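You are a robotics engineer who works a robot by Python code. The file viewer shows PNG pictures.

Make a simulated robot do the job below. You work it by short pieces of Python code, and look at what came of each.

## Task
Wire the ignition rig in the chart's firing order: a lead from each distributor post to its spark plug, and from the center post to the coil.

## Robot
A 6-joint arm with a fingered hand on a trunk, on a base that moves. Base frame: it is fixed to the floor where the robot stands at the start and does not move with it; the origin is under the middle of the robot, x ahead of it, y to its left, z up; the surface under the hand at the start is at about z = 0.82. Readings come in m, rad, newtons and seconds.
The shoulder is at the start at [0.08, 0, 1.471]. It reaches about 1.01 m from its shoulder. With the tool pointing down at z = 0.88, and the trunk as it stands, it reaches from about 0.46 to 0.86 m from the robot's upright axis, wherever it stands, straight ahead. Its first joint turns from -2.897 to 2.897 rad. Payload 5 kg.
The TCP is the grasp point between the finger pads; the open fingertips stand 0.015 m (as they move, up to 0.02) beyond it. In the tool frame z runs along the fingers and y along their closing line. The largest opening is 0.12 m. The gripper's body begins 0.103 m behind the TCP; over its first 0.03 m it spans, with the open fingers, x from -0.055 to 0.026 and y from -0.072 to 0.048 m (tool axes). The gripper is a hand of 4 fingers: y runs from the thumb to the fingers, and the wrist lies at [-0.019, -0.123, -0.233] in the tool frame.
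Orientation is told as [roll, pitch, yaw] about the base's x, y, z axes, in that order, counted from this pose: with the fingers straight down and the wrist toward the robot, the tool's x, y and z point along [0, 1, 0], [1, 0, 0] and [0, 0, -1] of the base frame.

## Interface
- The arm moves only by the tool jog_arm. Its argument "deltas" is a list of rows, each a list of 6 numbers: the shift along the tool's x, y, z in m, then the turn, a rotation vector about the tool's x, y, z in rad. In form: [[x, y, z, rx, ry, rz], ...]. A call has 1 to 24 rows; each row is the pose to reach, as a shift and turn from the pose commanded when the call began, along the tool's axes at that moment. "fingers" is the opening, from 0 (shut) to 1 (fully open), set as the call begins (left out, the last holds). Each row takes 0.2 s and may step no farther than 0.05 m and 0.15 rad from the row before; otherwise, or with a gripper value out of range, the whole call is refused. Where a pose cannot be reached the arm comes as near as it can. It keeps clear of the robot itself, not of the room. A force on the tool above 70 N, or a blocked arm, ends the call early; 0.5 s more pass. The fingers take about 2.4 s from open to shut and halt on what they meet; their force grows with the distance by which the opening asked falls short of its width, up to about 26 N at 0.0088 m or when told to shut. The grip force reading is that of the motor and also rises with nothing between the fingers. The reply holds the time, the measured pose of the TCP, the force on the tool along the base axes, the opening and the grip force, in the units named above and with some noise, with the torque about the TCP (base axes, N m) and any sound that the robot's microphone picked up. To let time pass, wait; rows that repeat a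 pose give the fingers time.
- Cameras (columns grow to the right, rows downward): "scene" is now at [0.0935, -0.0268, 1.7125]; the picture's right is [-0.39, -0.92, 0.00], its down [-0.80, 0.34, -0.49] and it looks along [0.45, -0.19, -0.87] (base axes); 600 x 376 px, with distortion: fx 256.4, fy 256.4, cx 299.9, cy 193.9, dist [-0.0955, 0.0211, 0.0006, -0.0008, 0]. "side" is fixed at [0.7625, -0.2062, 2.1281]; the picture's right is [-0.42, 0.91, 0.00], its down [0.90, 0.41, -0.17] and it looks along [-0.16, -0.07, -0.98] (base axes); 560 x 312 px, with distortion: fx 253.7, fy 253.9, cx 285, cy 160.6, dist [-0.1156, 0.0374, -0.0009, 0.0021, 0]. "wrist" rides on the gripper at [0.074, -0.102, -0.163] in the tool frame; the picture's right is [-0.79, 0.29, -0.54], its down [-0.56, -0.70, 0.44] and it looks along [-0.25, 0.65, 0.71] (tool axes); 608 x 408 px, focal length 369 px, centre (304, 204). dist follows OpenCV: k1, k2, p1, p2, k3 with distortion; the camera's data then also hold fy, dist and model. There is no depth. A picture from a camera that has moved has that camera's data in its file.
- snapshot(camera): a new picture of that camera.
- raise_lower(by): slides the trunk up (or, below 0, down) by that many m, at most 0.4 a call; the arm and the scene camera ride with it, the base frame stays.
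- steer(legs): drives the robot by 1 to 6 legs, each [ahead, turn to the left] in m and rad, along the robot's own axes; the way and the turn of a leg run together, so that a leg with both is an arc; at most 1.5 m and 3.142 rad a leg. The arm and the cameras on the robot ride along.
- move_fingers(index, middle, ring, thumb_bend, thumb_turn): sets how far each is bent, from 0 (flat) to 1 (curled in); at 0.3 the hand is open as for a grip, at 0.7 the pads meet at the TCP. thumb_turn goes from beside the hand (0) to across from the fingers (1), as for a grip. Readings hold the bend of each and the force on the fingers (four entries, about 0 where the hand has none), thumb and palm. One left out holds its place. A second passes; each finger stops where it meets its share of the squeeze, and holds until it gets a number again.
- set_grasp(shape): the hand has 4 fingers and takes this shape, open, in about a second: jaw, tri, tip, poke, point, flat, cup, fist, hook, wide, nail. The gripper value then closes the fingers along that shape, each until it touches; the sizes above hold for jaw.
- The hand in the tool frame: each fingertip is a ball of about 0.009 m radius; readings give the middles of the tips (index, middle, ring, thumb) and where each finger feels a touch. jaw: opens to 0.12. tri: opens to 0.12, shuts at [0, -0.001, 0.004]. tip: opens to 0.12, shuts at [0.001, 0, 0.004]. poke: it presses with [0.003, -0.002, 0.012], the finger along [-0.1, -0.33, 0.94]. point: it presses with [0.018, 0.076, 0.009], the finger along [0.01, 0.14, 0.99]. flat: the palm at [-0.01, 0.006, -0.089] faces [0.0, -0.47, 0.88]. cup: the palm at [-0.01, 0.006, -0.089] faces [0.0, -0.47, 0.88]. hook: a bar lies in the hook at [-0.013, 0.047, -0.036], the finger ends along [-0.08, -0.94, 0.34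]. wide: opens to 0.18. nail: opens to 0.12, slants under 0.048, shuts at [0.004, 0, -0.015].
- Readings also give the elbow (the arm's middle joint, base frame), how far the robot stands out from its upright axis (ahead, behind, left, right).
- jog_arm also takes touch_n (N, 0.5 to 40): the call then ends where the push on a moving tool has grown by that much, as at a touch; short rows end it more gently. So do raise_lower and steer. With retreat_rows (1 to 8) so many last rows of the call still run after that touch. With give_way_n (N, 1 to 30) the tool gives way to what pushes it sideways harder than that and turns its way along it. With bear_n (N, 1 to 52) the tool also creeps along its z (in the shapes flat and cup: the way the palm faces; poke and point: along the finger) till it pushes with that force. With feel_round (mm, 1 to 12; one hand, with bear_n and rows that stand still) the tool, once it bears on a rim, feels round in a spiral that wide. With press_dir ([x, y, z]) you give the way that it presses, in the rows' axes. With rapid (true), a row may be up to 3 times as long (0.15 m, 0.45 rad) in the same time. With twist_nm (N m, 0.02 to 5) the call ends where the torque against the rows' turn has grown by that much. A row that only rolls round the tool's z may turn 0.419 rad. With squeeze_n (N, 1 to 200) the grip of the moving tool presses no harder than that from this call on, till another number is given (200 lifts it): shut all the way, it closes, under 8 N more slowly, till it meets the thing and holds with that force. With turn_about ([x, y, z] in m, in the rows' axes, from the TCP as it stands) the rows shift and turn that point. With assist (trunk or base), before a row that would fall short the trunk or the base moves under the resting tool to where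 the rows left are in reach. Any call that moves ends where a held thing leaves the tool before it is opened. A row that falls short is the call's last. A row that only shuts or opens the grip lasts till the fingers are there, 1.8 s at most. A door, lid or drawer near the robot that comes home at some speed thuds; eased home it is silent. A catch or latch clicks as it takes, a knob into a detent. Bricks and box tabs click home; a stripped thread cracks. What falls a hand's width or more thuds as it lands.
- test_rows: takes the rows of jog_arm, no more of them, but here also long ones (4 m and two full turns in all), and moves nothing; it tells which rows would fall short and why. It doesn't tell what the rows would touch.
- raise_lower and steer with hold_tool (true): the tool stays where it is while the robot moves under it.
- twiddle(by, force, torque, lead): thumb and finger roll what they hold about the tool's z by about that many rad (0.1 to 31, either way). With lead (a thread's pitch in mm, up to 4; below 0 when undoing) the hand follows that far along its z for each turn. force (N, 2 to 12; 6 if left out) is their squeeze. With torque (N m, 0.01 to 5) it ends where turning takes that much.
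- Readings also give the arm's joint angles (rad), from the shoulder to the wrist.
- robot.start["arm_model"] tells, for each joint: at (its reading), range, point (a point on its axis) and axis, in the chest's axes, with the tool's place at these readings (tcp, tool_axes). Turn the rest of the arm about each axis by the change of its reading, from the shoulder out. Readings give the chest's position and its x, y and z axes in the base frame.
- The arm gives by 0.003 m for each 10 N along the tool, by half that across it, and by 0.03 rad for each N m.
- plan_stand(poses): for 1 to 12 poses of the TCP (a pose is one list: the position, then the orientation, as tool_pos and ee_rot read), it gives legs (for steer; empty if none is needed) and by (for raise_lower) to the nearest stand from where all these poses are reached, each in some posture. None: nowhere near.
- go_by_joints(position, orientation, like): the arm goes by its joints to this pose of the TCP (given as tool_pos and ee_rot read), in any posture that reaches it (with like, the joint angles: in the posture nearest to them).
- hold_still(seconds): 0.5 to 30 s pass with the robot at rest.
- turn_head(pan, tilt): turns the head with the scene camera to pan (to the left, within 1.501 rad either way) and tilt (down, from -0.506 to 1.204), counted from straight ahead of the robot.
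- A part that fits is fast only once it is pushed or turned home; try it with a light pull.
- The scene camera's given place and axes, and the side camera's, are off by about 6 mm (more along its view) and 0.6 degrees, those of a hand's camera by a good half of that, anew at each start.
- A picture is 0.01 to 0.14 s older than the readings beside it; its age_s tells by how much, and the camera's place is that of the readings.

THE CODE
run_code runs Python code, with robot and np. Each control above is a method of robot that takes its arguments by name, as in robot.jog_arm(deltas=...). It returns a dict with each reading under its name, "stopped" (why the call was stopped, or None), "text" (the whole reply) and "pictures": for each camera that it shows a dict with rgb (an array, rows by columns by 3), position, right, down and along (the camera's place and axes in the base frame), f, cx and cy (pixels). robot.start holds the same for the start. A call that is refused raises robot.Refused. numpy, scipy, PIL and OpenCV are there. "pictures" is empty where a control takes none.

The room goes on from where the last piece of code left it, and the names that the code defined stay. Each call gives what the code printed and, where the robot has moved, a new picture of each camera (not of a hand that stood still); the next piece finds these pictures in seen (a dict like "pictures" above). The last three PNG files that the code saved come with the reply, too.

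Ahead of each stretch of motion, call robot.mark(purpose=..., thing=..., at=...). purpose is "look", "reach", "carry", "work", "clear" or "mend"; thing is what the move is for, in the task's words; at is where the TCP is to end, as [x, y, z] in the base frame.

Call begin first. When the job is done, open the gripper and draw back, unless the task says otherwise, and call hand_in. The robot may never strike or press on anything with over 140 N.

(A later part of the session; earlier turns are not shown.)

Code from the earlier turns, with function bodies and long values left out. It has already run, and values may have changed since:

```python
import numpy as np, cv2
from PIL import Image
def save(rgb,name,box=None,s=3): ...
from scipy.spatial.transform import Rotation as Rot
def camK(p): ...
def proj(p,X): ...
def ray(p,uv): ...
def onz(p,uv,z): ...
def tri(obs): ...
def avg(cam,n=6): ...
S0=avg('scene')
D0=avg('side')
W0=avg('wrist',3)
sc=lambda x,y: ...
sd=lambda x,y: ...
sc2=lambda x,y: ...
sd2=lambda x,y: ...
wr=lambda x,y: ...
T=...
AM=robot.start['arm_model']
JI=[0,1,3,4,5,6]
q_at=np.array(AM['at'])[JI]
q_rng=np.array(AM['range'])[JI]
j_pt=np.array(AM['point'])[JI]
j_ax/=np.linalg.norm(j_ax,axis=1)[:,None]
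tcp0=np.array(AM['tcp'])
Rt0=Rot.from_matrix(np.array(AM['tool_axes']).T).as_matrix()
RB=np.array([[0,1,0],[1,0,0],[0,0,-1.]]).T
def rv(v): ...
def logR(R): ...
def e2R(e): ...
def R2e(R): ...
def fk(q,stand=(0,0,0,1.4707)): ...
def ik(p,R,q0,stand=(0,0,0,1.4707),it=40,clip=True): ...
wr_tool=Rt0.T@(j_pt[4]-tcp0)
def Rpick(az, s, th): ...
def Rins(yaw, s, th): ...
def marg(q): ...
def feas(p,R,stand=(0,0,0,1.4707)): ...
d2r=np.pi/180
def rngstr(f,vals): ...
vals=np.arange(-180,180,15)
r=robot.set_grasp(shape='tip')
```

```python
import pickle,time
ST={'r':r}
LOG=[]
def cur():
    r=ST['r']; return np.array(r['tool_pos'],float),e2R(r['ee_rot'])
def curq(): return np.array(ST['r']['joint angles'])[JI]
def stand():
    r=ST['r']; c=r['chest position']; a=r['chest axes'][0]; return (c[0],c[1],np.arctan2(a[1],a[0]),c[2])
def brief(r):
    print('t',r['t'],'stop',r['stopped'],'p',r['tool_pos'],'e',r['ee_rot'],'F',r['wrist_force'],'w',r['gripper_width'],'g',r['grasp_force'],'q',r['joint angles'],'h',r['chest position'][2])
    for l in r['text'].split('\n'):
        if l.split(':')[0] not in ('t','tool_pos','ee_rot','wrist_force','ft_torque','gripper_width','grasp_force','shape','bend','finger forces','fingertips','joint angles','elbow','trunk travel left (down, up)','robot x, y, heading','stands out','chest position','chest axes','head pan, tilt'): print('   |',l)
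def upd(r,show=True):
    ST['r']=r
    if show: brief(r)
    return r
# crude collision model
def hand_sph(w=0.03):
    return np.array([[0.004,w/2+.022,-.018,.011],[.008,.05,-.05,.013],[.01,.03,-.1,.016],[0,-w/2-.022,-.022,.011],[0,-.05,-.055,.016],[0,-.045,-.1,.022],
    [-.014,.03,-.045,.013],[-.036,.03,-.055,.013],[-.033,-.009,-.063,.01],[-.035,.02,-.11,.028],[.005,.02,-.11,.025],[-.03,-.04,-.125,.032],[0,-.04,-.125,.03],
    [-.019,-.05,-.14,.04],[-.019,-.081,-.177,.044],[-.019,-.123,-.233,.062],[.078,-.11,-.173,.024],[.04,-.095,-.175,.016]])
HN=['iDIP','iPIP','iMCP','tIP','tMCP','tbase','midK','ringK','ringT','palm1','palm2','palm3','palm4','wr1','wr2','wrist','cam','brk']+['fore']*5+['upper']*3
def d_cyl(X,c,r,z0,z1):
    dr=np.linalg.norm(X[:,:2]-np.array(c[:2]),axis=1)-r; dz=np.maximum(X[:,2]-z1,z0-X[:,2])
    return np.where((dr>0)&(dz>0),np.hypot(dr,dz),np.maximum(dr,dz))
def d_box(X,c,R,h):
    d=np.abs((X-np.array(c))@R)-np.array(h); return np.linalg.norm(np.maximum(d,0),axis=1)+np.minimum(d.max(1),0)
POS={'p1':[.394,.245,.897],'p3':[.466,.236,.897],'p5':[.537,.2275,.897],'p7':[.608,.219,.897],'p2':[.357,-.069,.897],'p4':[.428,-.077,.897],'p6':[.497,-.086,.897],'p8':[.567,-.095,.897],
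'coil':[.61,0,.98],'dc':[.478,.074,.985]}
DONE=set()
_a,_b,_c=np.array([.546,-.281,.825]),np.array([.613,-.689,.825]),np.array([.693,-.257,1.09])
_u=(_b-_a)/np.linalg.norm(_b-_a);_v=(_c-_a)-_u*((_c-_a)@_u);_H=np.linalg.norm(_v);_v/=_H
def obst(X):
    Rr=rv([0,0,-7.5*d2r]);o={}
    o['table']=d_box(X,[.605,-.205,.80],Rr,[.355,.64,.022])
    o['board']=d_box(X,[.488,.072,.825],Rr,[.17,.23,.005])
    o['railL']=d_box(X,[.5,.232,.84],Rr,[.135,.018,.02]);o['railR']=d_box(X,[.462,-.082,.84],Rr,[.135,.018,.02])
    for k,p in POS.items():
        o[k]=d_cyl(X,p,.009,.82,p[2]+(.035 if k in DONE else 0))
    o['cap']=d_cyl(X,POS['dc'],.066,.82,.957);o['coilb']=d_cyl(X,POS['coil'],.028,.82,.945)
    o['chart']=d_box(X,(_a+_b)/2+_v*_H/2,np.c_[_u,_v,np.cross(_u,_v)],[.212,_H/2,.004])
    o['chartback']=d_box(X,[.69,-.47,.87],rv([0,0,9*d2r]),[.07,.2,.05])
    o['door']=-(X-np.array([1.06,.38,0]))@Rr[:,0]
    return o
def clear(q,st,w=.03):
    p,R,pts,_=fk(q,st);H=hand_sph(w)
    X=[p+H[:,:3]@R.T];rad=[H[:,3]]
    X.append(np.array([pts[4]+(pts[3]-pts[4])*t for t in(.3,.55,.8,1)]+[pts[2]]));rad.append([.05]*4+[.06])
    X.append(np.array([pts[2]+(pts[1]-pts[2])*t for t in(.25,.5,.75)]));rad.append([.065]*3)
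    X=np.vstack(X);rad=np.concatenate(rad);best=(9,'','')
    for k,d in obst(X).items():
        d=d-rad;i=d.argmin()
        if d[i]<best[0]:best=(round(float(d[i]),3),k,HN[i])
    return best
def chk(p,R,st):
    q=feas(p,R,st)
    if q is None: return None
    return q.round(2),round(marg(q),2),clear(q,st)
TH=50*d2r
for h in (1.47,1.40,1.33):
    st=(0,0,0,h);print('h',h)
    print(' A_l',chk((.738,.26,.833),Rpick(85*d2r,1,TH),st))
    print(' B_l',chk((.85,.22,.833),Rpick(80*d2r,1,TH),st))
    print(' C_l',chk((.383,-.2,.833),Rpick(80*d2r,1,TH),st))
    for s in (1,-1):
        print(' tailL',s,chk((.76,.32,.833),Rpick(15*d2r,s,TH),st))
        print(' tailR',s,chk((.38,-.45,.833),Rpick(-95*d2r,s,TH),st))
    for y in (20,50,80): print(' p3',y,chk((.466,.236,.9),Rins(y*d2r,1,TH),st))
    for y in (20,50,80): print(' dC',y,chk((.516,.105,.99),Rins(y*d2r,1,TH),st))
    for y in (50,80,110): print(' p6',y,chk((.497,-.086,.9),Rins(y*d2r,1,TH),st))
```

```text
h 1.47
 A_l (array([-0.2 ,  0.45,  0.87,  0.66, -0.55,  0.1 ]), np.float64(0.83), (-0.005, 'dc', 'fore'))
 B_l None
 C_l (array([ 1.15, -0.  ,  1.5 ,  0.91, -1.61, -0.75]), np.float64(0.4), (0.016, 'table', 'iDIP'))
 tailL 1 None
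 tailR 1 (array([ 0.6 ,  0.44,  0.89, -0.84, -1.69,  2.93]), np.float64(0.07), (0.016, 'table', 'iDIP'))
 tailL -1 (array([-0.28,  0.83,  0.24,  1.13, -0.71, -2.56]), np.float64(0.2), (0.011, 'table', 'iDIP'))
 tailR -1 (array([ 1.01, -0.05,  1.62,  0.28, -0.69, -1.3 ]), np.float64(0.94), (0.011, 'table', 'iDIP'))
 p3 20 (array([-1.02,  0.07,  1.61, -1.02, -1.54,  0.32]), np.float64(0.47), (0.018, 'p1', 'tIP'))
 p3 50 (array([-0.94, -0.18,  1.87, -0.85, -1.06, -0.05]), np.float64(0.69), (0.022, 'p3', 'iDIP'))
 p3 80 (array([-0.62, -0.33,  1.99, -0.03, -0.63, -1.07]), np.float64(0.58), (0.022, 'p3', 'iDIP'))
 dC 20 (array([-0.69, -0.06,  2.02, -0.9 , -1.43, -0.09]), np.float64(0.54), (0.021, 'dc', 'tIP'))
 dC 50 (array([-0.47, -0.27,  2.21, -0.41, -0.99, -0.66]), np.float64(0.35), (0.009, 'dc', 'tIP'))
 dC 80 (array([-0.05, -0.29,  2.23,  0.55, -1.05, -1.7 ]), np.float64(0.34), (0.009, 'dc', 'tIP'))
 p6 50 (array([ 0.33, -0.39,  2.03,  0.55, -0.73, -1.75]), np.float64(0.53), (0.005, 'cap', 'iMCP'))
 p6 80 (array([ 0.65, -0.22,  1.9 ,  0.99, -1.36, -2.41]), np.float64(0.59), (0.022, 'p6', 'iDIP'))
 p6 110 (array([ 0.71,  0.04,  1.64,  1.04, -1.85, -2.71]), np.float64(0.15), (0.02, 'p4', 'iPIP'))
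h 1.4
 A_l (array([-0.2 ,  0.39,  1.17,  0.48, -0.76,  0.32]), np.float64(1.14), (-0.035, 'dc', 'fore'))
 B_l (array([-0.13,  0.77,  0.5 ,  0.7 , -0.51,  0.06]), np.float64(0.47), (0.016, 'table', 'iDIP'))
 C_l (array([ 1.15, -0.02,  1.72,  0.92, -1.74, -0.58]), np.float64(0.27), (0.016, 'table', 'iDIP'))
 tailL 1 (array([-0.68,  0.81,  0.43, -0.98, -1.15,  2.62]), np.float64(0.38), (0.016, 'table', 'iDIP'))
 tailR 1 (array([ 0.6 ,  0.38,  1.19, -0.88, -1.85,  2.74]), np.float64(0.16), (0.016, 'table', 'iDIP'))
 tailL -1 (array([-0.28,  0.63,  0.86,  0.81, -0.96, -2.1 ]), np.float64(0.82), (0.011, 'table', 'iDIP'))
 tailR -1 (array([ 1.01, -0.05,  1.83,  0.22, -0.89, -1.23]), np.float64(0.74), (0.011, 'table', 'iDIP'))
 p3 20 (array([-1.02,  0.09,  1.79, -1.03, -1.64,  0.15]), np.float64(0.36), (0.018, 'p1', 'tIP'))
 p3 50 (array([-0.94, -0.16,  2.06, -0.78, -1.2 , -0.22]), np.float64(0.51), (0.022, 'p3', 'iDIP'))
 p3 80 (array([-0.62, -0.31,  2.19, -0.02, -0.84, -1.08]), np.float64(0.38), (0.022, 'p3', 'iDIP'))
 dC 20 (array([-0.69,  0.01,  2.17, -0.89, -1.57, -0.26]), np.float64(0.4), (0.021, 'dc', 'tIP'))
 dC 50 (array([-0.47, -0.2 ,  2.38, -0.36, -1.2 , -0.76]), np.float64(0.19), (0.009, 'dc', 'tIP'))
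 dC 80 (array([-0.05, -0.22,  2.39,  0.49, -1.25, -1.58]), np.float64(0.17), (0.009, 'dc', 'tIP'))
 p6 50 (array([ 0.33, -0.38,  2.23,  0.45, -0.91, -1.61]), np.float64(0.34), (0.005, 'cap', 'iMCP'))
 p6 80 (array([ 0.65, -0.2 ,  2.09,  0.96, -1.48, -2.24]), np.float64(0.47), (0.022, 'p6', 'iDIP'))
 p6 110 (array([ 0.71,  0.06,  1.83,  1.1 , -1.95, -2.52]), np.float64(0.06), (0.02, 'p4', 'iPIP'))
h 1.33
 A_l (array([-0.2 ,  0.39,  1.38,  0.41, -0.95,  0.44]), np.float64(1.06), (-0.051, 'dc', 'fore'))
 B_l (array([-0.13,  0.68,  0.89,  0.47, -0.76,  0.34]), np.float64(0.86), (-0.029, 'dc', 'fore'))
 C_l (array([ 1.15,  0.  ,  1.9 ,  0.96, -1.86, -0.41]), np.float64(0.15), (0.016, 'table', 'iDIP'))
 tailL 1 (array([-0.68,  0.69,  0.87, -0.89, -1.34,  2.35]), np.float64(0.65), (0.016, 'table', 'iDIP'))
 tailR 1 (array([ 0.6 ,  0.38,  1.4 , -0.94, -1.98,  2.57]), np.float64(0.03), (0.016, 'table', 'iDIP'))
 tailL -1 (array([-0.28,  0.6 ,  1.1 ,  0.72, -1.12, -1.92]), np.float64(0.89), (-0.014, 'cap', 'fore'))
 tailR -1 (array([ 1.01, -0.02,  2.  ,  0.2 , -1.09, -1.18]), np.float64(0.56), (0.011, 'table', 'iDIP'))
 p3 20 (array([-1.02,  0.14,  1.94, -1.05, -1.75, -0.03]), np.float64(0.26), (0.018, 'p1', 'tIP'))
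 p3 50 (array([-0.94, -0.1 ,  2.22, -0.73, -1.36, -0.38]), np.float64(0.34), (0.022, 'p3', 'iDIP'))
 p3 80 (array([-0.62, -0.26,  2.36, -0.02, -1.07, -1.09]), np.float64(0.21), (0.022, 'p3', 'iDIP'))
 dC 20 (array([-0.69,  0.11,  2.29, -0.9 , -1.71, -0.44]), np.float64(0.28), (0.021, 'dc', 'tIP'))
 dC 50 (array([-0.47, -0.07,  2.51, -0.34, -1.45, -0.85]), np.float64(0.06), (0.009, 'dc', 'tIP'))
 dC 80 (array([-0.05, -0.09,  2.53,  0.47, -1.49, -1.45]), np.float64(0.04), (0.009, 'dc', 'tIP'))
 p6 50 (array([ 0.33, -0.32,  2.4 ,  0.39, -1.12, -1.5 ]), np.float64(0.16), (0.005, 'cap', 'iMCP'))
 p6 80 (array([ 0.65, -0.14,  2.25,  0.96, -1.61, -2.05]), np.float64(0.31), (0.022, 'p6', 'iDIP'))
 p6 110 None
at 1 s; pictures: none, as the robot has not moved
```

```python
def clearf(q,st,keys=('dc','cap','coil','coilb','chart')):
    p,R,pts,_=fk(q,st);H=hand_sph(.03)
    X=np.vstack([p+H[9:,:3]@R.T,[pts[4]+(pts[3]-pts[4])*t for t in(.3,.45,.6,.8,1)]+[pts[2]]]);rad=np.r_[H[9:,3],[.045]*5,.055]
    o=obst(X); o['posts']=d_cyl(X,POS['dc'],.052,.82,.985)
    return {k:round(float((o[k]-rad).min()),3) for k in ('posts','coil','chart')}
for h in (1.56,1.53,1.50,1.47,1.44,1.41,1.38):
    st=(0,0,0,h)
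    for nm,p,az,s,th in [('A_l',(.738,.26,.833),85,1,50),('A_l',(.738,.26,.833),85,1,55),('B_l',(.85,.22,.833),80,1,50),('H_l',(.89,-.215,.833),80,1,105),('I_l',(.916,-.3,.833),80,1,125),('E_n',(.273,-.68,.833),172,-1,50),('G_n',(.356,-.777,.833),172,-1,50),('D_l',(.281,-.193,.833),83,1,50),('D_r',(.23,-.625,.833),-97,-1,50)]:
        q=feas(p,Rpick(az*d2r,s,th*d2r),st)
        if q is not None: print(h,nm,th,q.round(2),clearf(q,st))
```

```text
1.56 D_l 50 [ 1.4   0.01  1.21  0.81 -1.66 -1.15] {'posts': 0.307, 'coil': 0.377, 'chart': 0.234}
1.56 D_r 50 [ 1.48  0.36  0.8   0.99 -0.61 -2.28] {'posts': 0.401, 'coil': 0.521, 'chart': 0.31}
1.53 A_l 50 [-0.2   0.69  0.21  1.48 -0.33 -0.79] {'posts': 0.014, 'coil': 0.038, 'chart': 0.307}
1.53 A_l 55 [-0.23  0.6   0.45  0.86 -0.33 -0.2 ] {'posts': 0.021, 'coil': 0.056, 'chart': 0.321}
1.53 D_l 50 [ 1.4  -0.03  1.34  0.82 -1.72 -1.08] {'posts': 0.307, 'coil': 0.377, 'chart': 0.234}
1.53 D_r 50 [ 1.48  0.31  0.98  0.86 -0.69 -2.11] {'posts': 0.377, 'coil': 0.504, 'chart': 0.31}
1.5 A_l 50 [-0.2   0.51  0.67  0.83 -0.45 -0.09] {'posts': -0.003, 'coil': 0.038, 'chart': 0.307}
1.5 A_l 55 [-0.23  0.5   0.74  0.57 -0.47  0.12] {'posts': 0.008, 'coil': 0.056, 'chart': 0.321}
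1.5 D_l 50 [ 1.4  -0.05  1.46  0.84 -1.79 -1.01] {'posts': 0.307, 'coil': 0.377, 'chart': 0.234}
1.5 D_r 50 [ 1.48  0.28  1.12  0.77 -0.76 -1.99] {'posts': 0.36, 'coil': 0.491, 'chart': 0.31}
1.47 A_l 50 [-0.2   0.45  0.87  0.66 -0.55  0.1 ] {'posts': -0.013, 'coil': 0.038, 'chart': 0.307}
1.47 A_l 55 [-0.23  0.45  0.91  0.47 -0.59  0.24] {'posts': -0.001, 'coil': 0.056, 'chart': 0.321}
1.47 D_l 50 [ 1.4  -0.07  1.57  0.85 -1.85 -0.94] {'posts': 0.306, 'coil': 0.377, 'chart': 0.234}
1.47 D_r 50 [ 1.48  0.26  1.24  0.7  -0.83 -1.9 ] {'posts': 0.347, 'coil': 0.482, 'chart': 0.31}
1.44 A_l 50 [-0.2   0.42  1.02  0.56 -0.64  0.22] {'posts': -0.02, 'coil': 0.038, 'chart': 0.307}
1.44 A_l 55 [-0.23  0.42  1.05  0.4  -0.68  0.32] {'posts': -0.008, 'coil': 0.056, 'chart': 0.321}
1.44 D_l 50 [ 1.4  -0.08  1.67  0.87 -1.91 -0.87] {'posts': 0.301, 'coil': 0.377, 'chart': 0.234}
1.44 D_r 50 [ 1.48  0.25  1.35  0.65 -0.91 -1.82] {'posts': 0.338, 'coil': 0.476, 'chart': 0.31}
1.41 A_l 50 [-0.2   0.4   1.14  0.5  -0.73  0.3 ] {'posts': -0.027, 'coil': 0.038, 'chart': 0.307}
1.41 A_l 55 [-0.23  0.41  1.16  0.36 -0.77  0.37] {'posts': -0.017, 'coil': 0.056, 'chart': 0.321}
1.41 B_l 50 [-0.13  0.82  0.37  0.8  -0.45 -0.06] {'posts': 0.033, 'coil': 0.035, 'chart': 0.277}
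1.41 D_l 50 [ 1.4  -0.08  1.76  0.9  -1.96 -0.8 ] {'posts': 0.298, 'coil': 0.377, 'chart': 0.234}
1.41 D_r 50 [ 1.48  0.24  1.44  0.61 -0.98 -1.76] {'posts': 0.334, 'coil': 0.473, 'chart': 0.31}
1.38 A_l 50 [-0.2   0.39  1.24  0.46 -0.81  0.36] {'posts': -0.039, 'coil': 0.038, 'chart': 0.307}
1.38 A_l 55 [-0.23  0.4   1.26  0.33 -0.86  0.41] {'posts': -0.034, 'coil': 0.056, 'chart': 0.321}
1.38 B_l 50 [-0.13  0.73  0.66  0.59 -0.59  0.18] {'posts': 0.004, 'coil': 0.025, 'chart': 0.277}
1.38 D_r 50 [ 1.48  0.25  1.52  0.58 -1.05 -1.7 ] {'posts': 0.332, 'coil': 0.471, 'chart': 0.31}
at 1 s; pictures: none, as the robot has not moved
```

```python
from scipy.interpolate import PchipInterpolator
from scipy.spatial.transform import Slerp
def plan(wps,start=None,vs=.04,ws=.125,ease=True):
    p0,R0=start if start is not None else cur()
    ps=[p0]+[np.array(w[0],float) for w in wps];Rs=[R0]
    for w in wps: Rs.append(Rs[-1] if w[1] is None else w[1])
    seg=[max(np.linalg.norm(ps[i+1]-ps[i])/vs,np.linalg.norm(logR(Rs[i].T@Rs[i+1]))/ws,1e-3) for i in range(len(wps))]
    s=np.r_[0,np.cumsum(seg)]
    f=PchipInterpolator(s,np.array(ps)); g=Slerp(s,Rot.from_matrix(np.array(Rs)))
    n=max(1,int(np.ceil(s[-1]+(1.3 if ease and s[-1]>1.5 else 0))))
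    while True:
        w=np.ones(n)
        if ease and n>=4: w[0]=.6;w[-1]=.35;w[-2]=.75
        u=np.minimum(np.cumsum(w)/w.sum()*s[-1],s[-1])
        P=f(u);RR=g(u).as_matrix()
        dp=np.linalg.norm(np.diff(np.vstack([p0,P]),axis=0),axis=1).max()
        if dp<.0485: break
        n+=1
    return list(zip(P,RR))
def rows_of(poses,start):
    p0,R0=start
    return [np.r_[R0.T@(p-p0),logR(R0.T@R)].round(5).tolist() for p,R in poses]
def sim(poses,q=None,st=None,w=.03,verbose=True):
    q=curq() if q is None else q;st=st or stand();worst=(9,);mm=9;bad=[];jump=0
    for i,(p,R) in enumerate(poses):
        qn,e=ik(p,R,q,st);jump=max(jump,np.abs(qn-q).max());q=qn
        if e>1e-3:bad.append(i)
        c=clear(q,st,w);mm=min(mm,marg(q))
        if c[0]<worst[0]:worst=c+(i,)
    if verbose:print('rows',len(poses),'bad',bad,'margin',round(mm,2),'jump',round(jump,2),'clear',worst,'qend',q.round(2))
    return q,bad,worst
def keep(r,tag=''):
    for k,p in r.get('pictures',{}).items():
        LOG.append(dict(cam=k,p=p,tp=np.array(r['tool_pos']),tR=e2R(r['ee_rot']),t=r['t'],tag=tag,tips=r['fingertips'],head=r['head pan, tilt'],chest=r['chest position']))
def run(poses,fingers=None,show=True,**kw):
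    start=cur();i=0
    nch=int(np.ceil(len(poses)/24));sz=int(np.ceil(len(poses)/nch))
    while i<len(poses):
        ch=poses[i:i+sz]
        a=dict(deltas=rows_of(ch,start),**kw)
        if fingers is not None and i==0:a['fingers']=fingers
        r=upd(robot.jog_arm(**a),show);keep(r)
        if r['stopped']:break
        start=ch[-1];i+=sz
    return r
def go(wps,fingers=None,force=False,minc=0.004,vs=.04,ws=.125,ease=True,**kw):
    poses=plan(wps,vs=vs,ws=ws,ease=ease);q,bad,worst=sim(poses)
    if (bad or worst[0]<minc) and not force:
        raise RuntimeError('not run')
    return run(poses,fingers,**kw)
r0=robot.start
for k,p in (('scene',S0),('side',D0),('wrist',W0)):
    LOG.append(dict(cam=k,p=p,tp=np.array(r0['tool_pos']),tR=e2R(r0['ee_rot']),t=0,tag='start',tips=r0['fingertips'],head=r0['head pan, tilt'],chest=r0['chest position']))
TH=66*d2r
Rg=Rpick(84*d2r,1,TH)
print(chk((.738,.26,.833),Rg,stand()))
robot.mark(purpose='reach',thing='lead (boot for spark plug 3)',at=[0.738,0.26,0.833])
r=go([((.70,.19,1.06),Rot.from_rotvec(.7*logR(Rg@cur()[1].T)).as_matrix()@cur()[1]),((.738,.26,.925),Rg)],fingers=.32)
print(r['fingertips'],r['bend'])
```

```text
(array([-0.3 ,  0.47,  0.96,  0.1 , -0.68,  0.49]), np.float64(0.93), (0.017, 'board', 'tIP'))
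rows 11 bad [] margin 0.16 jump 0.14 clear (0.078, 'dc', 'fore', 10) qend [-0.3   0.43  1.28  0.08 -0.97  0.53]
t 3.6 stop None p [0.7379, 0.2602, 0.9228] e [0.418, 0.002, -0.1] F [0.6, -0.5, -0.6] w 0.0366 g 0.2 q [-0.298, 0.436, 0.0, 1.278, 0.08, -0.967, 0.52] h 1.4707
   | joints allow a turn about the tool's z of: [1.396, -1.396]
[[-0.0002, 0.0288, 0.0048], [-0.0116, -0.0039, -0.0557], [-0.0337, -0.0071, -0.0654], [-0.0009, -0.0305, 0.004]] [0.56, 0.93, 0.95, 0.57, 1.0]
at 4 s; pictures: scene, wrist, side
```

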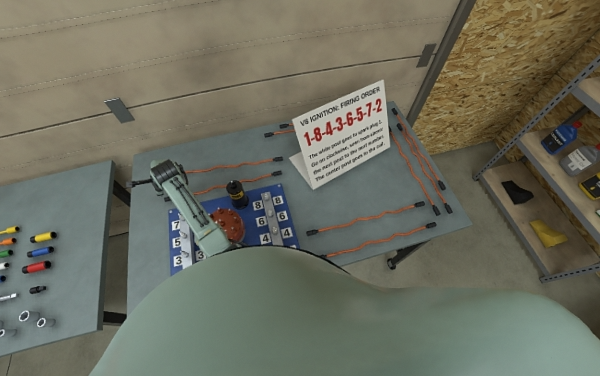

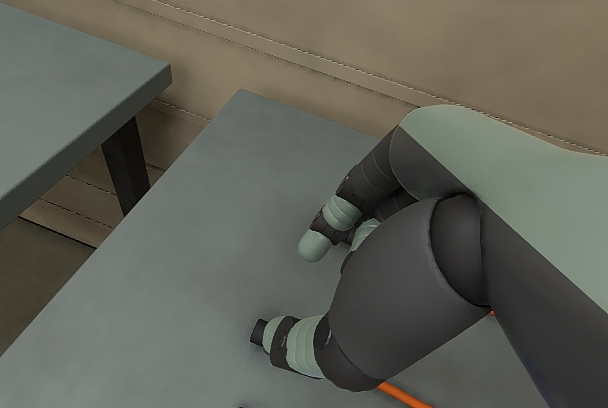

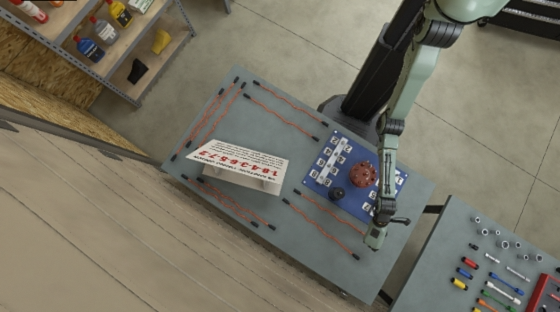

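```python
from PIL import ImageDraw
def snap(cam,n=4,tag=''):
    p=avg(cam,n); r=ST['r']
    LOG.append(dict(cam=cam,p=p,tp=np.array(r['tool_pos']),tR=e2R(r['ee_rot']),t=r['t'],tag=tag,tips=r['fingertips'],head=r['head pan, tilt'],chest=r['chest position']))
    return len(LOG)-1
def view(p,name,box=None,s=4,pts=None,lines=None,grid=10,gain=1.0):
    rgb=np.clip(255*(np.asarray(p['rgb'],float)/255)**(1/gain),0,255)
    H,W=rgb.shape[:2];box=box or (0,0,W,H);box=[int(round(b)) for b in box]
    im=Image.fromarray(rgb.astype(np.uint8)).crop(box);im=im.resize((int(im.width*s),int(im.height*s)),Image.BICUBIC)
    d=ImageDraw.Draw(im);T=lambda u:((u[0]+.5-box[0])*s,(u[1]+.5-box[1])*s)
    if grid:
        for x in range(-(-box[0]//grid)*grid,box[2],grid):
            X=T((x,0))[0];d.line([(X,0),(X,6)],fill='yellow');d.text((X-8,7),str(x),fill='yellow')
        for y in range(-(-box[1]//grid)*grid,box[3],grid):
            Y=T((0,y))[1];d.line([(0,Y),(6,Y)],fill='yellow');d.text((8,Y-5),str(y),fill='yellow')
    for k,u in (pts or {}).items():
        x,y=T(u);d.line([(x-4,y),(x+4,y)],fill='cyan');d.line([(x,y-4),(x,y+4)],fill='cyan');d.text((x+6,y+2),str(k),fill='cyan')
    for L in (lines or []): d.line([T(u) for u in L],fill='lime')
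    if name: im.save(name)
    return im
iS1=snap('scene',6);iD1=snap('side',6);iW1=snap('wrist',3)
for i,L in enumerate(LOG):
    if L['cam']=='wrist':
        K,d,R,C=camK(L['p']);print(i,L['tR'].T@(C-L['tp']),(R@L['tR']).ravel())
L=LOG[iW1];tips=L['tp']+np.array(L['tips'])@L['tR'].T
def circ(p,X,r):
    C=np.array(p['position']);v=X-C;v/=np.linalg.norm(v);a=np.cross(v,[0,0,1.]);a/=np.linalg.norm(a);b=np.cross(v,a)
    t=np.linspace(0,2*np.pi,33)[:,None];return proj(p,X+r*(np.cos(t)*a+np.sin(t)*b))
view(L['p'],'a.png',(220,190,400,408),5,lines=[circ(L['p'],tips[0],.009),circ(L['p'],tips[3],.009)])
view(LOG[iS1]['p'],'b.png',(195,170,305,255),11)
view(LOG[iD1]['p'],'c.png',(295,125,415,235),10)
```

```text
2 [ 0.0727 -0.1005 -0.1623] [-0.7903  0.2878 -0.5409 -0.5591 -0.7002  0.4441 -0.251   0.6534  0.7143]
5 [ 0.0752 -0.1009 -0.1632] [-0.7881  0.2889 -0.5436 -0.5607 -0.7011  0.4404 -0.2539  0.6519  0.7146]
at 4 s; pictures: a.png, b.png, c.png
```

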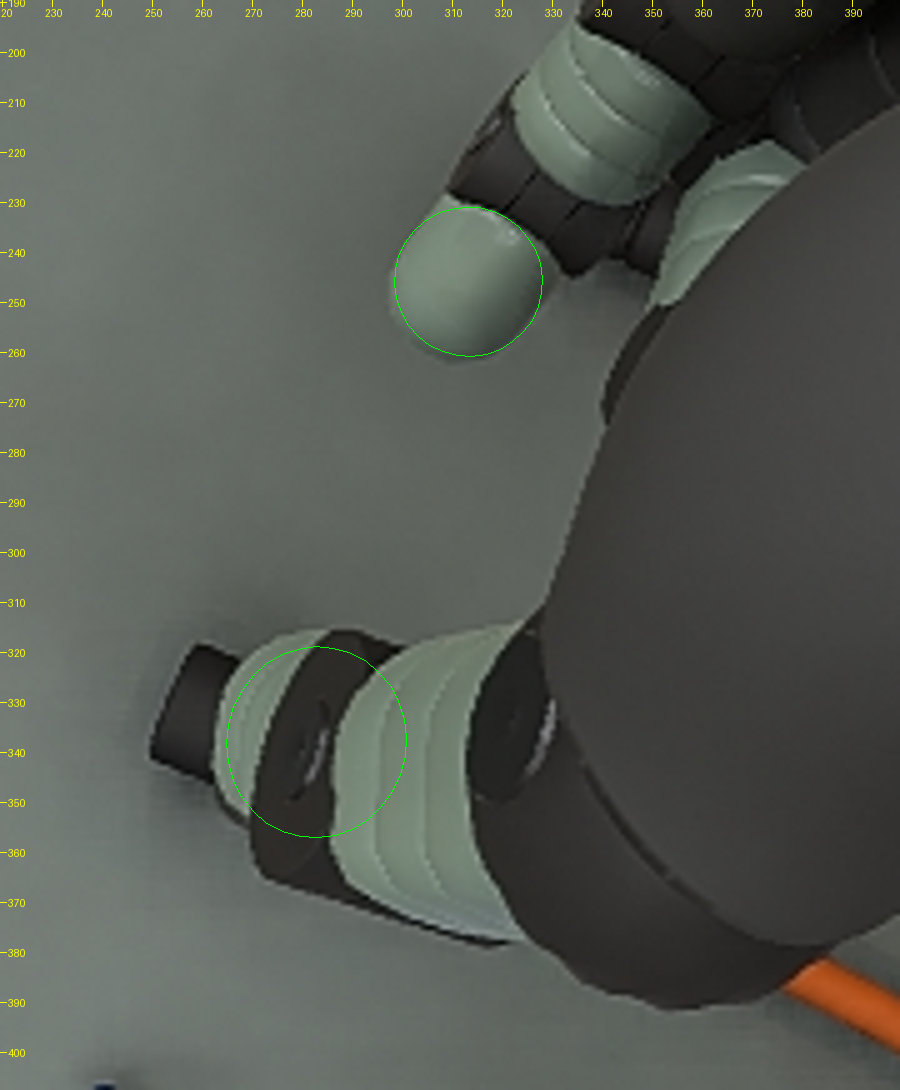

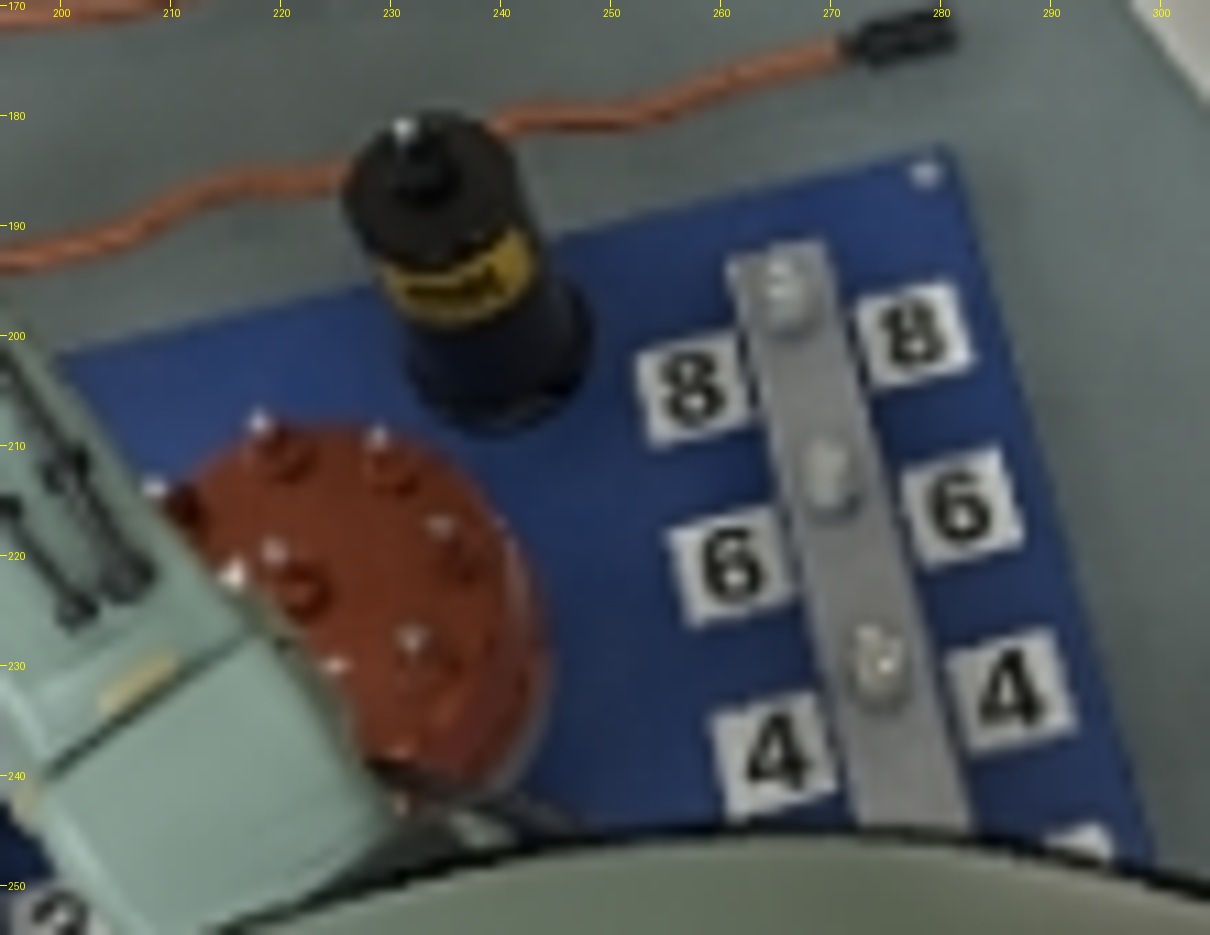

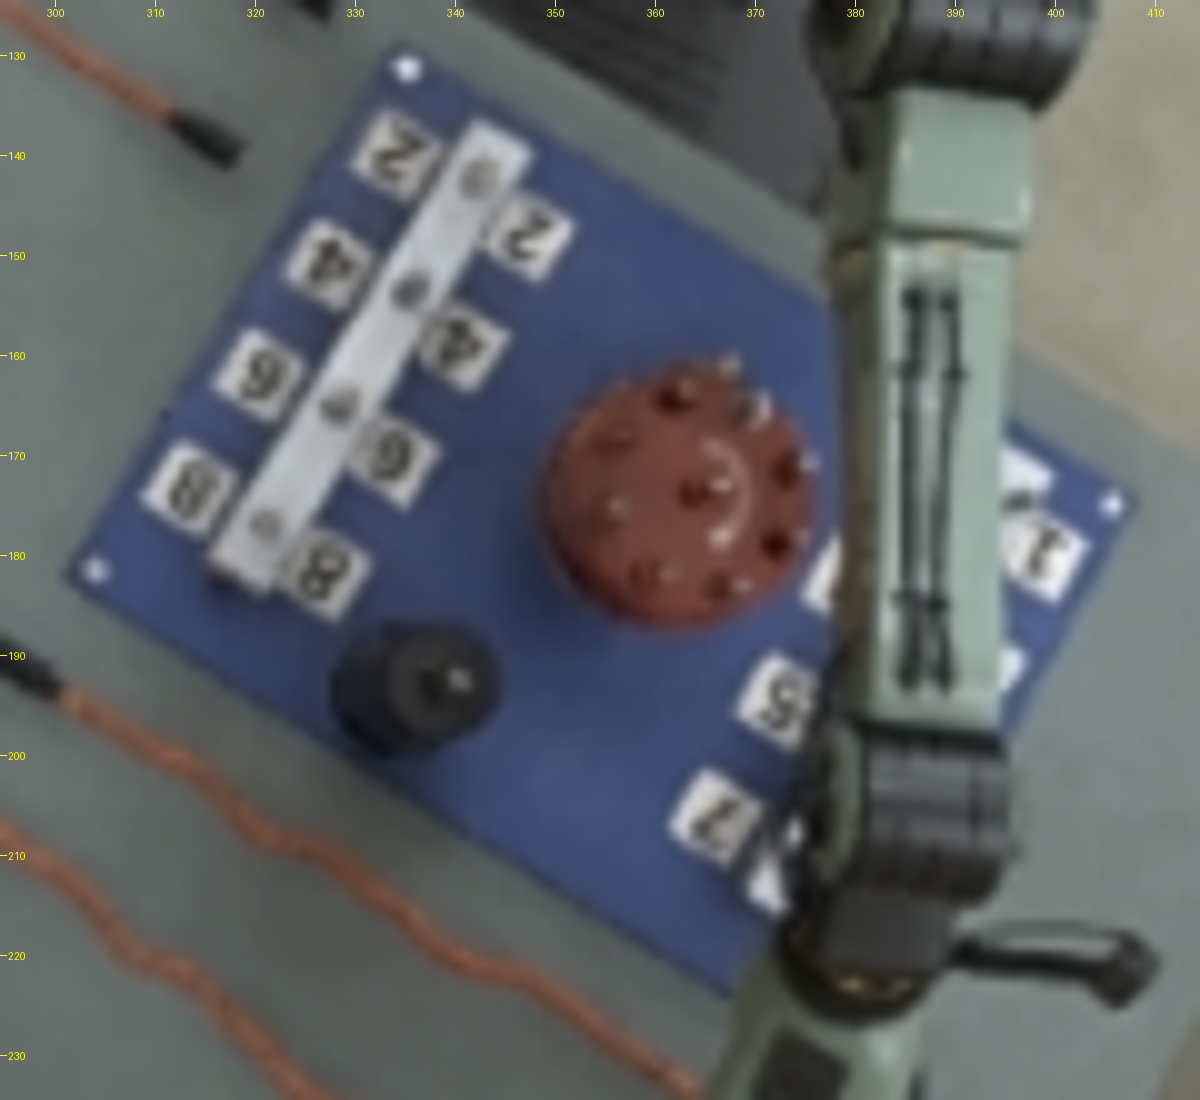

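```python
W1=LOG[iW1]['p'];S1=LOG[iS1]['p'];D1=LOG[iD1]['p']
print('B mouth',tri([(W0,(107,96.25)),(W1,(254.5,329.9))]))
print('corner',tri([(W1,(240,89.5)),(D0,sd(880,1022))]), onz(W1,(240,89.5),.82))
for z in (.825,.83,.835): print(z,'A mouth',onz(W0,(11.9,124.6),z),'shoulder',onz(W0,(38.2,145.6),z),'neck end',onz(W0,(45.2,150.6),z),'edge',onz(W1,(240,406.3),z))
z1=lambda x,y:(195+x/11-.5,170+y/11-.5);z2=lambda x,y:(295+x/10-.5,125+y/10-.5)
obs={'coil':[(S1,z1(404,127)),(D1,z2(458,680)),(W0,(1075/5-.5,280+158/5-.5))],'dc':[(S1,z1(275,551)),(D1,z2(722,487))],'dD':[(S1,z1(260,423)),(D1,z2(669,574)),(W0,(25/5-.5,280+437/5-.5))],
'dE':[(S1,z1(379,438)),(W0,(350/5-.5,280+484/5-.5))],'dF':[(S1,z1(441,526)),(D1,z2(617,506))],'dG':[(S1,z1(412,640)),(D1,z2(690,390))],'dC':[(S1,z1(154,490)),(D1,z2(741,585))]}
for k,o in obs.items(): print(k,*tri(o))
print(tri([obs['coil'][1],obs['coil'][2]]),tri([obs['coil'][0],obs['coil'][2]]))
```

```text
B mouth (array([0.7424, 0.2399, 0.922 ]), [0.05155237963118993, 0.051552379631189936])
corner (array([1.0423, 0.386 , 0.8187]), [0.002338734825304076, 0.0023387348253040615]) [1.0419 0.388  0.82  ]
0.825 A mouth [0.7449 0.2828 0.825 ] shoulder [0.7396 0.2469 0.825 ] neck end [0.7389 0.2377 0.825 ] edge [0.6914 0.2768 0.825 ]
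0.83 A mouth [0.7422 0.2805 0.83  ] shoulder [0.7369 0.245  0.83  ] neck end [0.7362 0.2358 0.83  ] edge [0.6905 0.2767 0.83  ]
0.835 A mouth [0.7394 0.2781 0.835 ] shoulder [0.7342 0.243  0.835 ] neck end [0.7335 0.234  0.835 ] edge [0.6895 0.2766 0.835 ]
coil [0.6095 0.0024 0.9813] [0.005663871272156717, 0.004301718007160846, 0.002119833017752204]
dc [0.4795 0.0763 0.9905] [0.0027070172732064487, 0.002707017273206473]
dD [0.5232 0.0814 0.9793] [0.007920787459171214, 0.012359421430127353, 0.019378548418211454]
dE [0.5369 0.0571 0.9267] [0.008910057796916709, 0.008910057796916717]
dF [0.496  0.0402 0.9407] [0.002714097432071414, 0.0027140974320713674]
dG [0.4421 0.0481 0.9833] [0.0030654481826919463, 0.0030654481826918882]
dC [0.5157 0.1043 0.9826] [0.0038381009266957086, 0.003838100926695586]
(array([ 0.61  , -0.0005,  0.9815]), [0.001747964088051439, 0.0017479640880513913]) (array([0.6051, 0.0054, 0.9905]), [0.0032325760531203467, 0.0032325760531202335])
at 4 s; pictures: none, as the robot has not moved
```

```python
print('A mouth',tri([(W0,(11.9,124.6)),(W1,(254.5,329.9))]))
for z in (.825,.83,.835): print(onz(W1,(254.5,329.9),z))
print(onz(W0,(4.5,366.9),.983),onz(W0,(69.5,376.3),.983))
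for k,uv in {'dD':z1(260,423),'dE':z1(379,438),'dF':z1(441,526),'dG':z1(412,640),'dC':z1(154,490),'w':z1(335,664)}.items(): print(k,onz(S1,uv,.983))
for uv in [(669,574),(617,506),(690,390),(741,585),(802,537),(810,464),(632,433),(765,405)]: print(uv,onz(D1,z2(*uv),.983))
```

```text
A mouth (array([0.7427, 0.2816, 0.8279]), [0.0006000710795403532, 0.0006000710795403063])
[0.7432 0.2819 0.825 ]
[0.7413 0.2817 0.83  ]
[0.7394 0.2816 0.835 ]
[0.5193 0.1001 0.983 ] [0.5285 0.0663 0.983 ]
dD [0.5254 0.0741 0.983 ]
dE [0.5072 0.0431 0.983 ]
dF [0.4733 0.034  0.983 ]
dG [0.4429 0.0512 0.983 ]
dC [0.5164 0.1081 0.983 ]
w [0.4443 0.0731 0.983 ]
(669, 574) [0.5247 0.0678 0.983 ]
(617, 506) [0.5058 0.0341 0.983 ]
(690, 390) [0.4417 0.0451 0.983 ]
(741, 585) [0.5156 0.1002 0.983 ]
(802, 537) [0.4834 0.1181 0.983 ]
(810, 464) [0.4503 0.1092 0.983 ]
(632, 433) [0.4716 0.0278 0.983 ]
(765, 405) [0.4335 0.0798 0.983 ]
at 4 s; pictures: none, as the robot has not moved
```

```python
PIN=np.array([-0.0004,-0.0008,0.0042])
def grasp_pose(mouth,az,s,th,back=.025,z=.8295):
    R=Rpick(az,s,th);c=np.array([mouth[0]-back*np.cos(az),mouth[1]-back*np.sin(az),z])
    return c-R@PIN,R
pg,Rg=grasp_pose((.7422,.2814),81.6*d2r,1,TH)
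robot.mark(purpose='reach',thing='lead (boot for spark plug 3)',at=pg.tolist())
r=go([(pg+[0,0,.014],Rg)])
r=go([(pg+[0,0,-.004],Rg)],vs=.005,ease=False,touch_n=2.5)
print(r['fingertips'],r['finger forces'])
view(r['pictures']['wrist'],'a.png',(220,200,400,380),5)
```

```text
rows 4 bad [] margin 1.0 jump 0.08 clear (0.031, 'board', 'tIP', 3) qend [-0.3   0.45  1.04  0.05 -0.73  0.57]
t 4.9 stop None p [0.7384, 0.2565, 0.8494] e [0.42, 0.002, -0.148] F [0.2, -0.1, 0.0] w 0.0366 g 0.0 q [-0.304, 0.447, 0.0, 1.04, 0.047, -0.735, 0.571] h 1.4707
   | joints allow a turn about the tool's z of: [1.047, -1.047]
rows 4 bad [] margin 0.93 jump 0.02 clear (0.015, 'table', 'iDIP', 3) qend [-0.3   0.46  0.96  0.05 -0.67  0.56]
t 6.2 stop stopped in row 4: the force on the tool changed by as much as was asked; the commanded pose now lies on the row's line, as far along as the tool got p [0.7399, 0.255, 0.8366] e [0.42, 0.002, -0.146] F [0.2, 0.7, 0.5] w 0.0368 g 0.1 q [-0.3, 0.456, 0.0, 0.99, 0.052, -0.695, 0.562] h 1.4706
   | joints allow a turn about the tool's z of: [1.047, -0.873]
   | stopped in row 4: the force on the tool changed by as much as was asked; the commanded pose now lies on the row's line, as far along as the tool got
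[[-0.0002, 0.0288, 0.0048], [-0.0116, -0.0039, -0.0557], [-0.0337, -0.0071, -0.0654], [-0.0009, -0.0305, 0.004]] [0.1, 0.0, 0.1, 0.0, 0.2, 0.1]
Traceback (most recent call last):
  File "code12", line 11, in <module>
    view(r['pictures']['wrist'],'a.png',(220,200,400,380),5)
         ~~~~~~~~~~~~~^^^^^^^^^
KeyError: 'wrist'
at 6 s; pictures: scene, wrist, side
```

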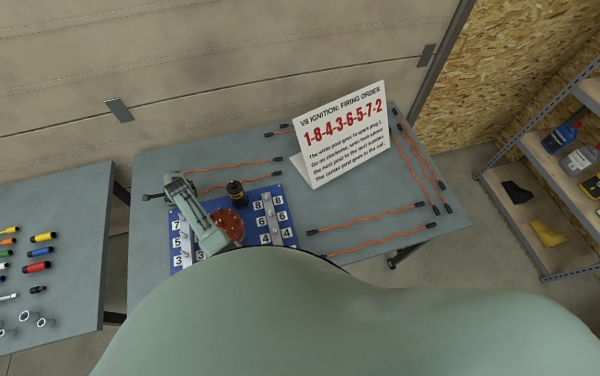

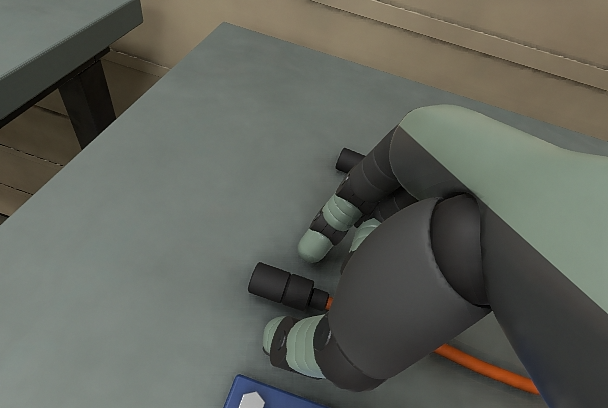

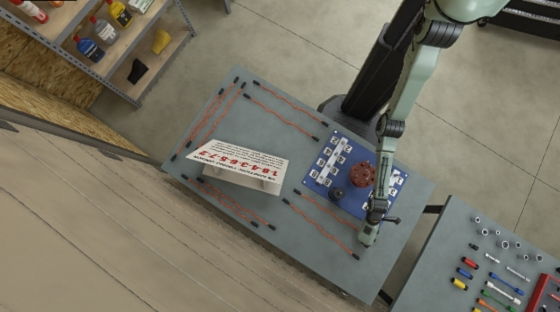

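```python
def cyl_lines(p,a,b,r):
    a=np.array(a);b=np.array(b);u=(b-a)/np.linalg.norm(b-a);C=np.array(p['position'])
    n=np.cross(u,a-C);n/=np.linalg.norm(n);m=np.cross(u,n);t=np.linspace(0,2*np.pi,25)[:,None]
    return [proj(p,a+r*(np.cos(t)*n+np.sin(t)*m)),proj(p,b+r*(np.cos(t)*n+np.sin(t)*m)),proj(p,[a+r*n,b+r*n]),proj(p,[a-r*n,b-r*n])]
i=snap('wrist',3,'Agrasp');L=LOG[i];p=L['p']
K,d,R,C=camK(p);print(L['tR'].T@(C-L['tp']),(R@L['tR']).ravel())
mo=np.array([.7422,.2814,.829]);u=np.array([np.cos(81.6*d2r),np.sin(81.6*d2r),0])
tips=L['tp']+np.array(L['tips'])@L['tR'].T;print(tips)
view(p,'a.png',(220,200,400,380),6,lines=cyl_lines(p,mo,mo-.036*u,.009)+[circ(p,tips[0],.009),circ(p,tips[3],.009)],gain=1.4)
print(tri([(W0,(11.9,124.6)),(W1,(254.5,329.9)),(p,(253.5,277.5))]))
print(ST['r']['text'])
```

```text
[ 0.074  -0.1016 -0.165 ] [-0.7899  0.2868 -0.542  -0.5589 -0.6999  0.4445 -0.2519  0.6541  0.7133]
[[0.7686 0.2526 0.8321]
 [0.7313 0.2226 0.8827]
 [0.7246 0.1992 0.8826]
 [0.7098 0.2602 0.8326]]
(array([0.7425, 0.2815, 0.8277]), [0.0008420351591706273, 0.00040871356664520954, 0.0005527779531378209])
t: 6.2
tool_pos: [0.7399, 0.255, 0.8366]
ee_rot: [0.42, 0.002, -0.146]
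wrist_force: [0.2, 0.7, 0.5]
ft_torque: [0.0, -0.05, 0.0]
gripper_width: 0.0368
grasp_force: 0.1
shape: tip
bend: [0.56, 0.93, 0.95, 0.57, 1.0]
finger forces: [0.1, 0.0, 0.1, 0.0, 0.2, 0.1]
fingertips: [[-0.0002, 0.0288, 0.0048], [-0.0116, -0.0039, -0.0557], [-0.0337, -0.0071, -0.0654], [-0.0009, -0.0305, 0.004]]
joint angles: [-0.3, 0.456, 0.0, 0.99, 0.052, -0.695, 0.562]
elbow: [0.2835, 0.0624, 1.1265]
joints allow a turn about the tool's z of: [1.047, -0.873]
trunk travel left (down, up): [-0.75, 0.09]
robot x, y, heading: [0.0014, 0.0025, -0.001]
stands out: [0.797, 0.296, 0.338, 0.338]
chest position: [-0.0001, -0.0001, 1.4706]
chest axes: [[1.0, 0.0, 0.0], [0.0, 1.0, 0.0], [0.0, 0.0, 1.0]]
head pan, tilt: [-0.4, 1.059]
stopped in row 4: the force on the tool changed by as much as was asked; the commanded pose now lies on the row's line, as far along as the tool got
at 6 s; pictures: a.png
```

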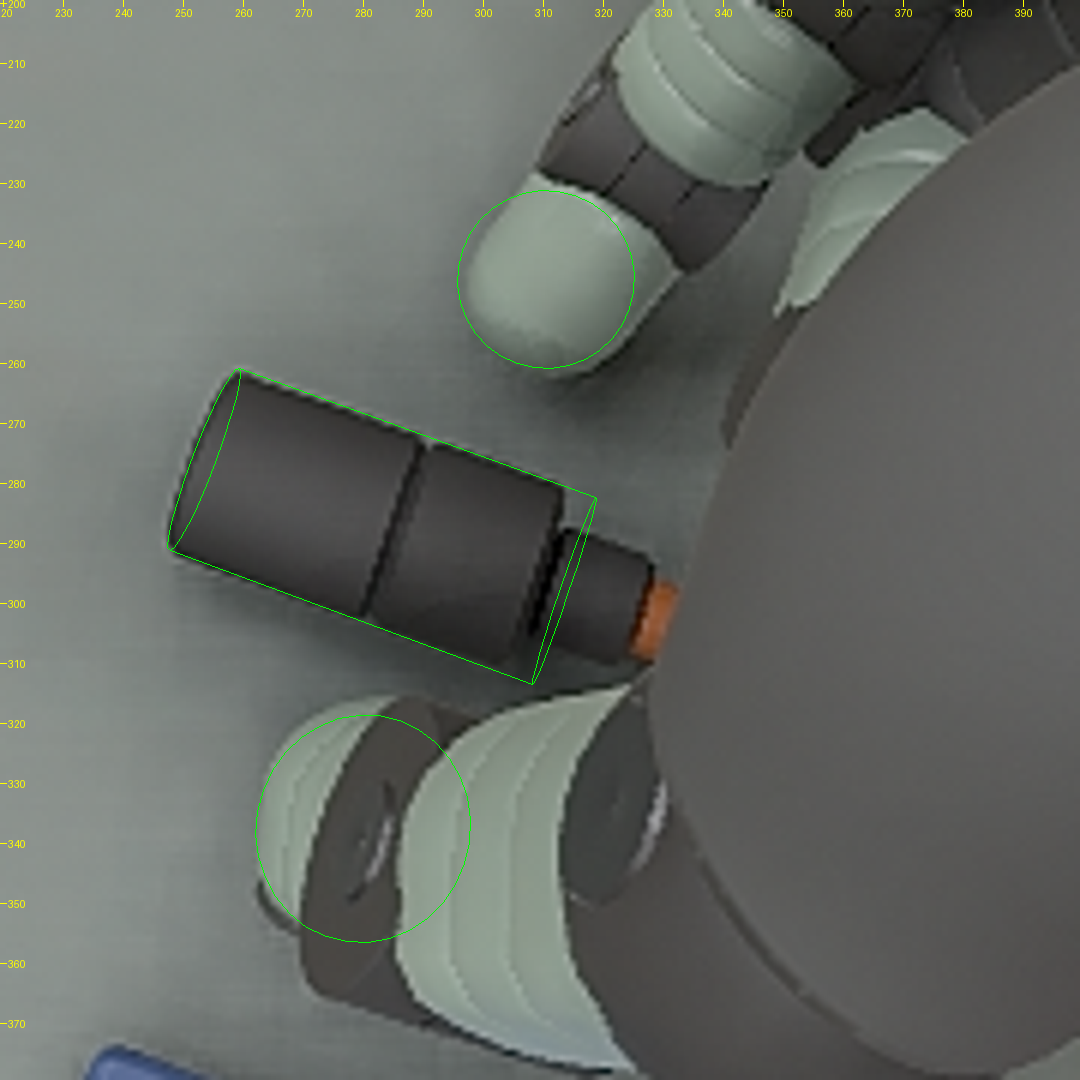

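```python
p,R=cur()
r=go([(p+[0,0,-.003],R)],vs=.0016,ease=False,touch_n=3)
print(r['finger forces'],r['ft_torque'])
i=snap('wrist',1,'Agrasp2');L=LOG[i];K,d,Rc,C=camK(L['p']);print(L['tR'].T@(C-L['tp']),C, camK(LOG[i-1]['p'])[3])
```

```text
rows 2 bad [] margin 0.94 jump 0.01 clear (0.019, 'table', 'iDIP', 1) qend [-0.3   0.46  0.98  0.06 -0.68  0.56]
t 7.3 stop stopped in row 2: the force on the tool changed by as much as was asked; the commanded pose now lies on the row's line, as far along as the tool got p [0.7396, 0.2549, 0.8365] e [0.42, 0.002, -0.146] F [-0.6, 0.8, 0.6] w 0.0371 g 0.1 q [-0.3, 0.456, 0.0, 0.99, 0.052, -0.695, 0.562] h 1.4707
   | touch: [-, -, -, [-0.0065, -0.0322, 0.0152]]
   | joints allow a turn about the tool's z of: [1.047, -0.873]
   | stopped in row 2: the force on the tool changed by as much as was asked; the commanded pose now lies on the row's line, as far along as the tool got
[0.0, 0.0, 0.0, 0.0, 0.6, 0.0] [-0.03, -0.01, -0.02]
[ 0.074  -0.1016 -0.165 ] [0.6395 0.2699 1.0175] [0.6398 0.27   1.0176]
at 7 s; pictures: scene, wrist, side
```

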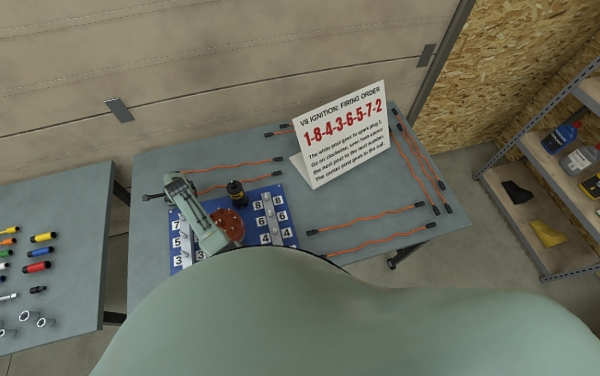

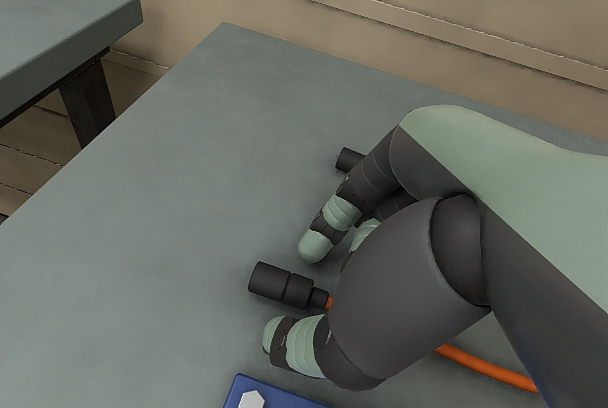

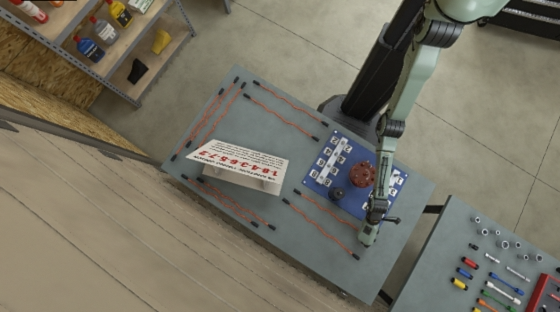

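```python
r=upd(robot.jog_arm(deltas=[[0]*6],fingers=0))
print(r['fingertips'],r['finger forces'])
i=snap('wrist',2,'Aclosed');a=view(LOG[i]['p'],None,(220,210,380,370),4,gain=1.4)
p,R=cur()
if r['gripper_width']>.012:
    robot.mark(purpose='carry',thing='lead (boot for spark plug 3)',at=[0.466,0.236,0.90])
    r=go([(p+[0,0.005,.08],R)]);print(r['fingertips'],r['finger forces'])
i=snap('wrist',2,'Alift');b=view(LOG[i]['p'],None,(220,210,380,370),4,gain=1.4)
def cat(ims,name):
    im=Image.new('RGB',(sum(i.width for i in ims),max(i.height for i in ims)));x=0
    for i in ims: im.paste(i,(x,0));x+=i.width
    im.save(name)
cat([a,b],'a.png')
```

```text
t 9.1 stop None p [0.7398, 0.255, 0.8365] e [0.42, 0.001, -0.148] F [0.0, 0.1, 1.2] w 0.0108 g 12.1 q [-0.3, 0.454, 0.0, 0.99, 0.052, -0.693, 0.564] h 1.4707
   | mean force: [-0.44, 0.34, 1.01]
   | touch: [[0.0017, 0.0054, 0.0052], -, -, [-0.0008, -0.0108, 0.0051]]
   | joints allow a turn about the tool's z of: [1.047, -0.873]
[[0.0035, 0.0113, 0.0051], [-0.0114, -0.0047, -0.063], [-0.0328, -0.0081, -0.0712], [-0.0001, -0.0179, 0.0027]] [12.1, 0.0, 0.0, 0.0, 12.3, 0.1]
at 9 s; pictures: scene, wrist, side, a.png
```

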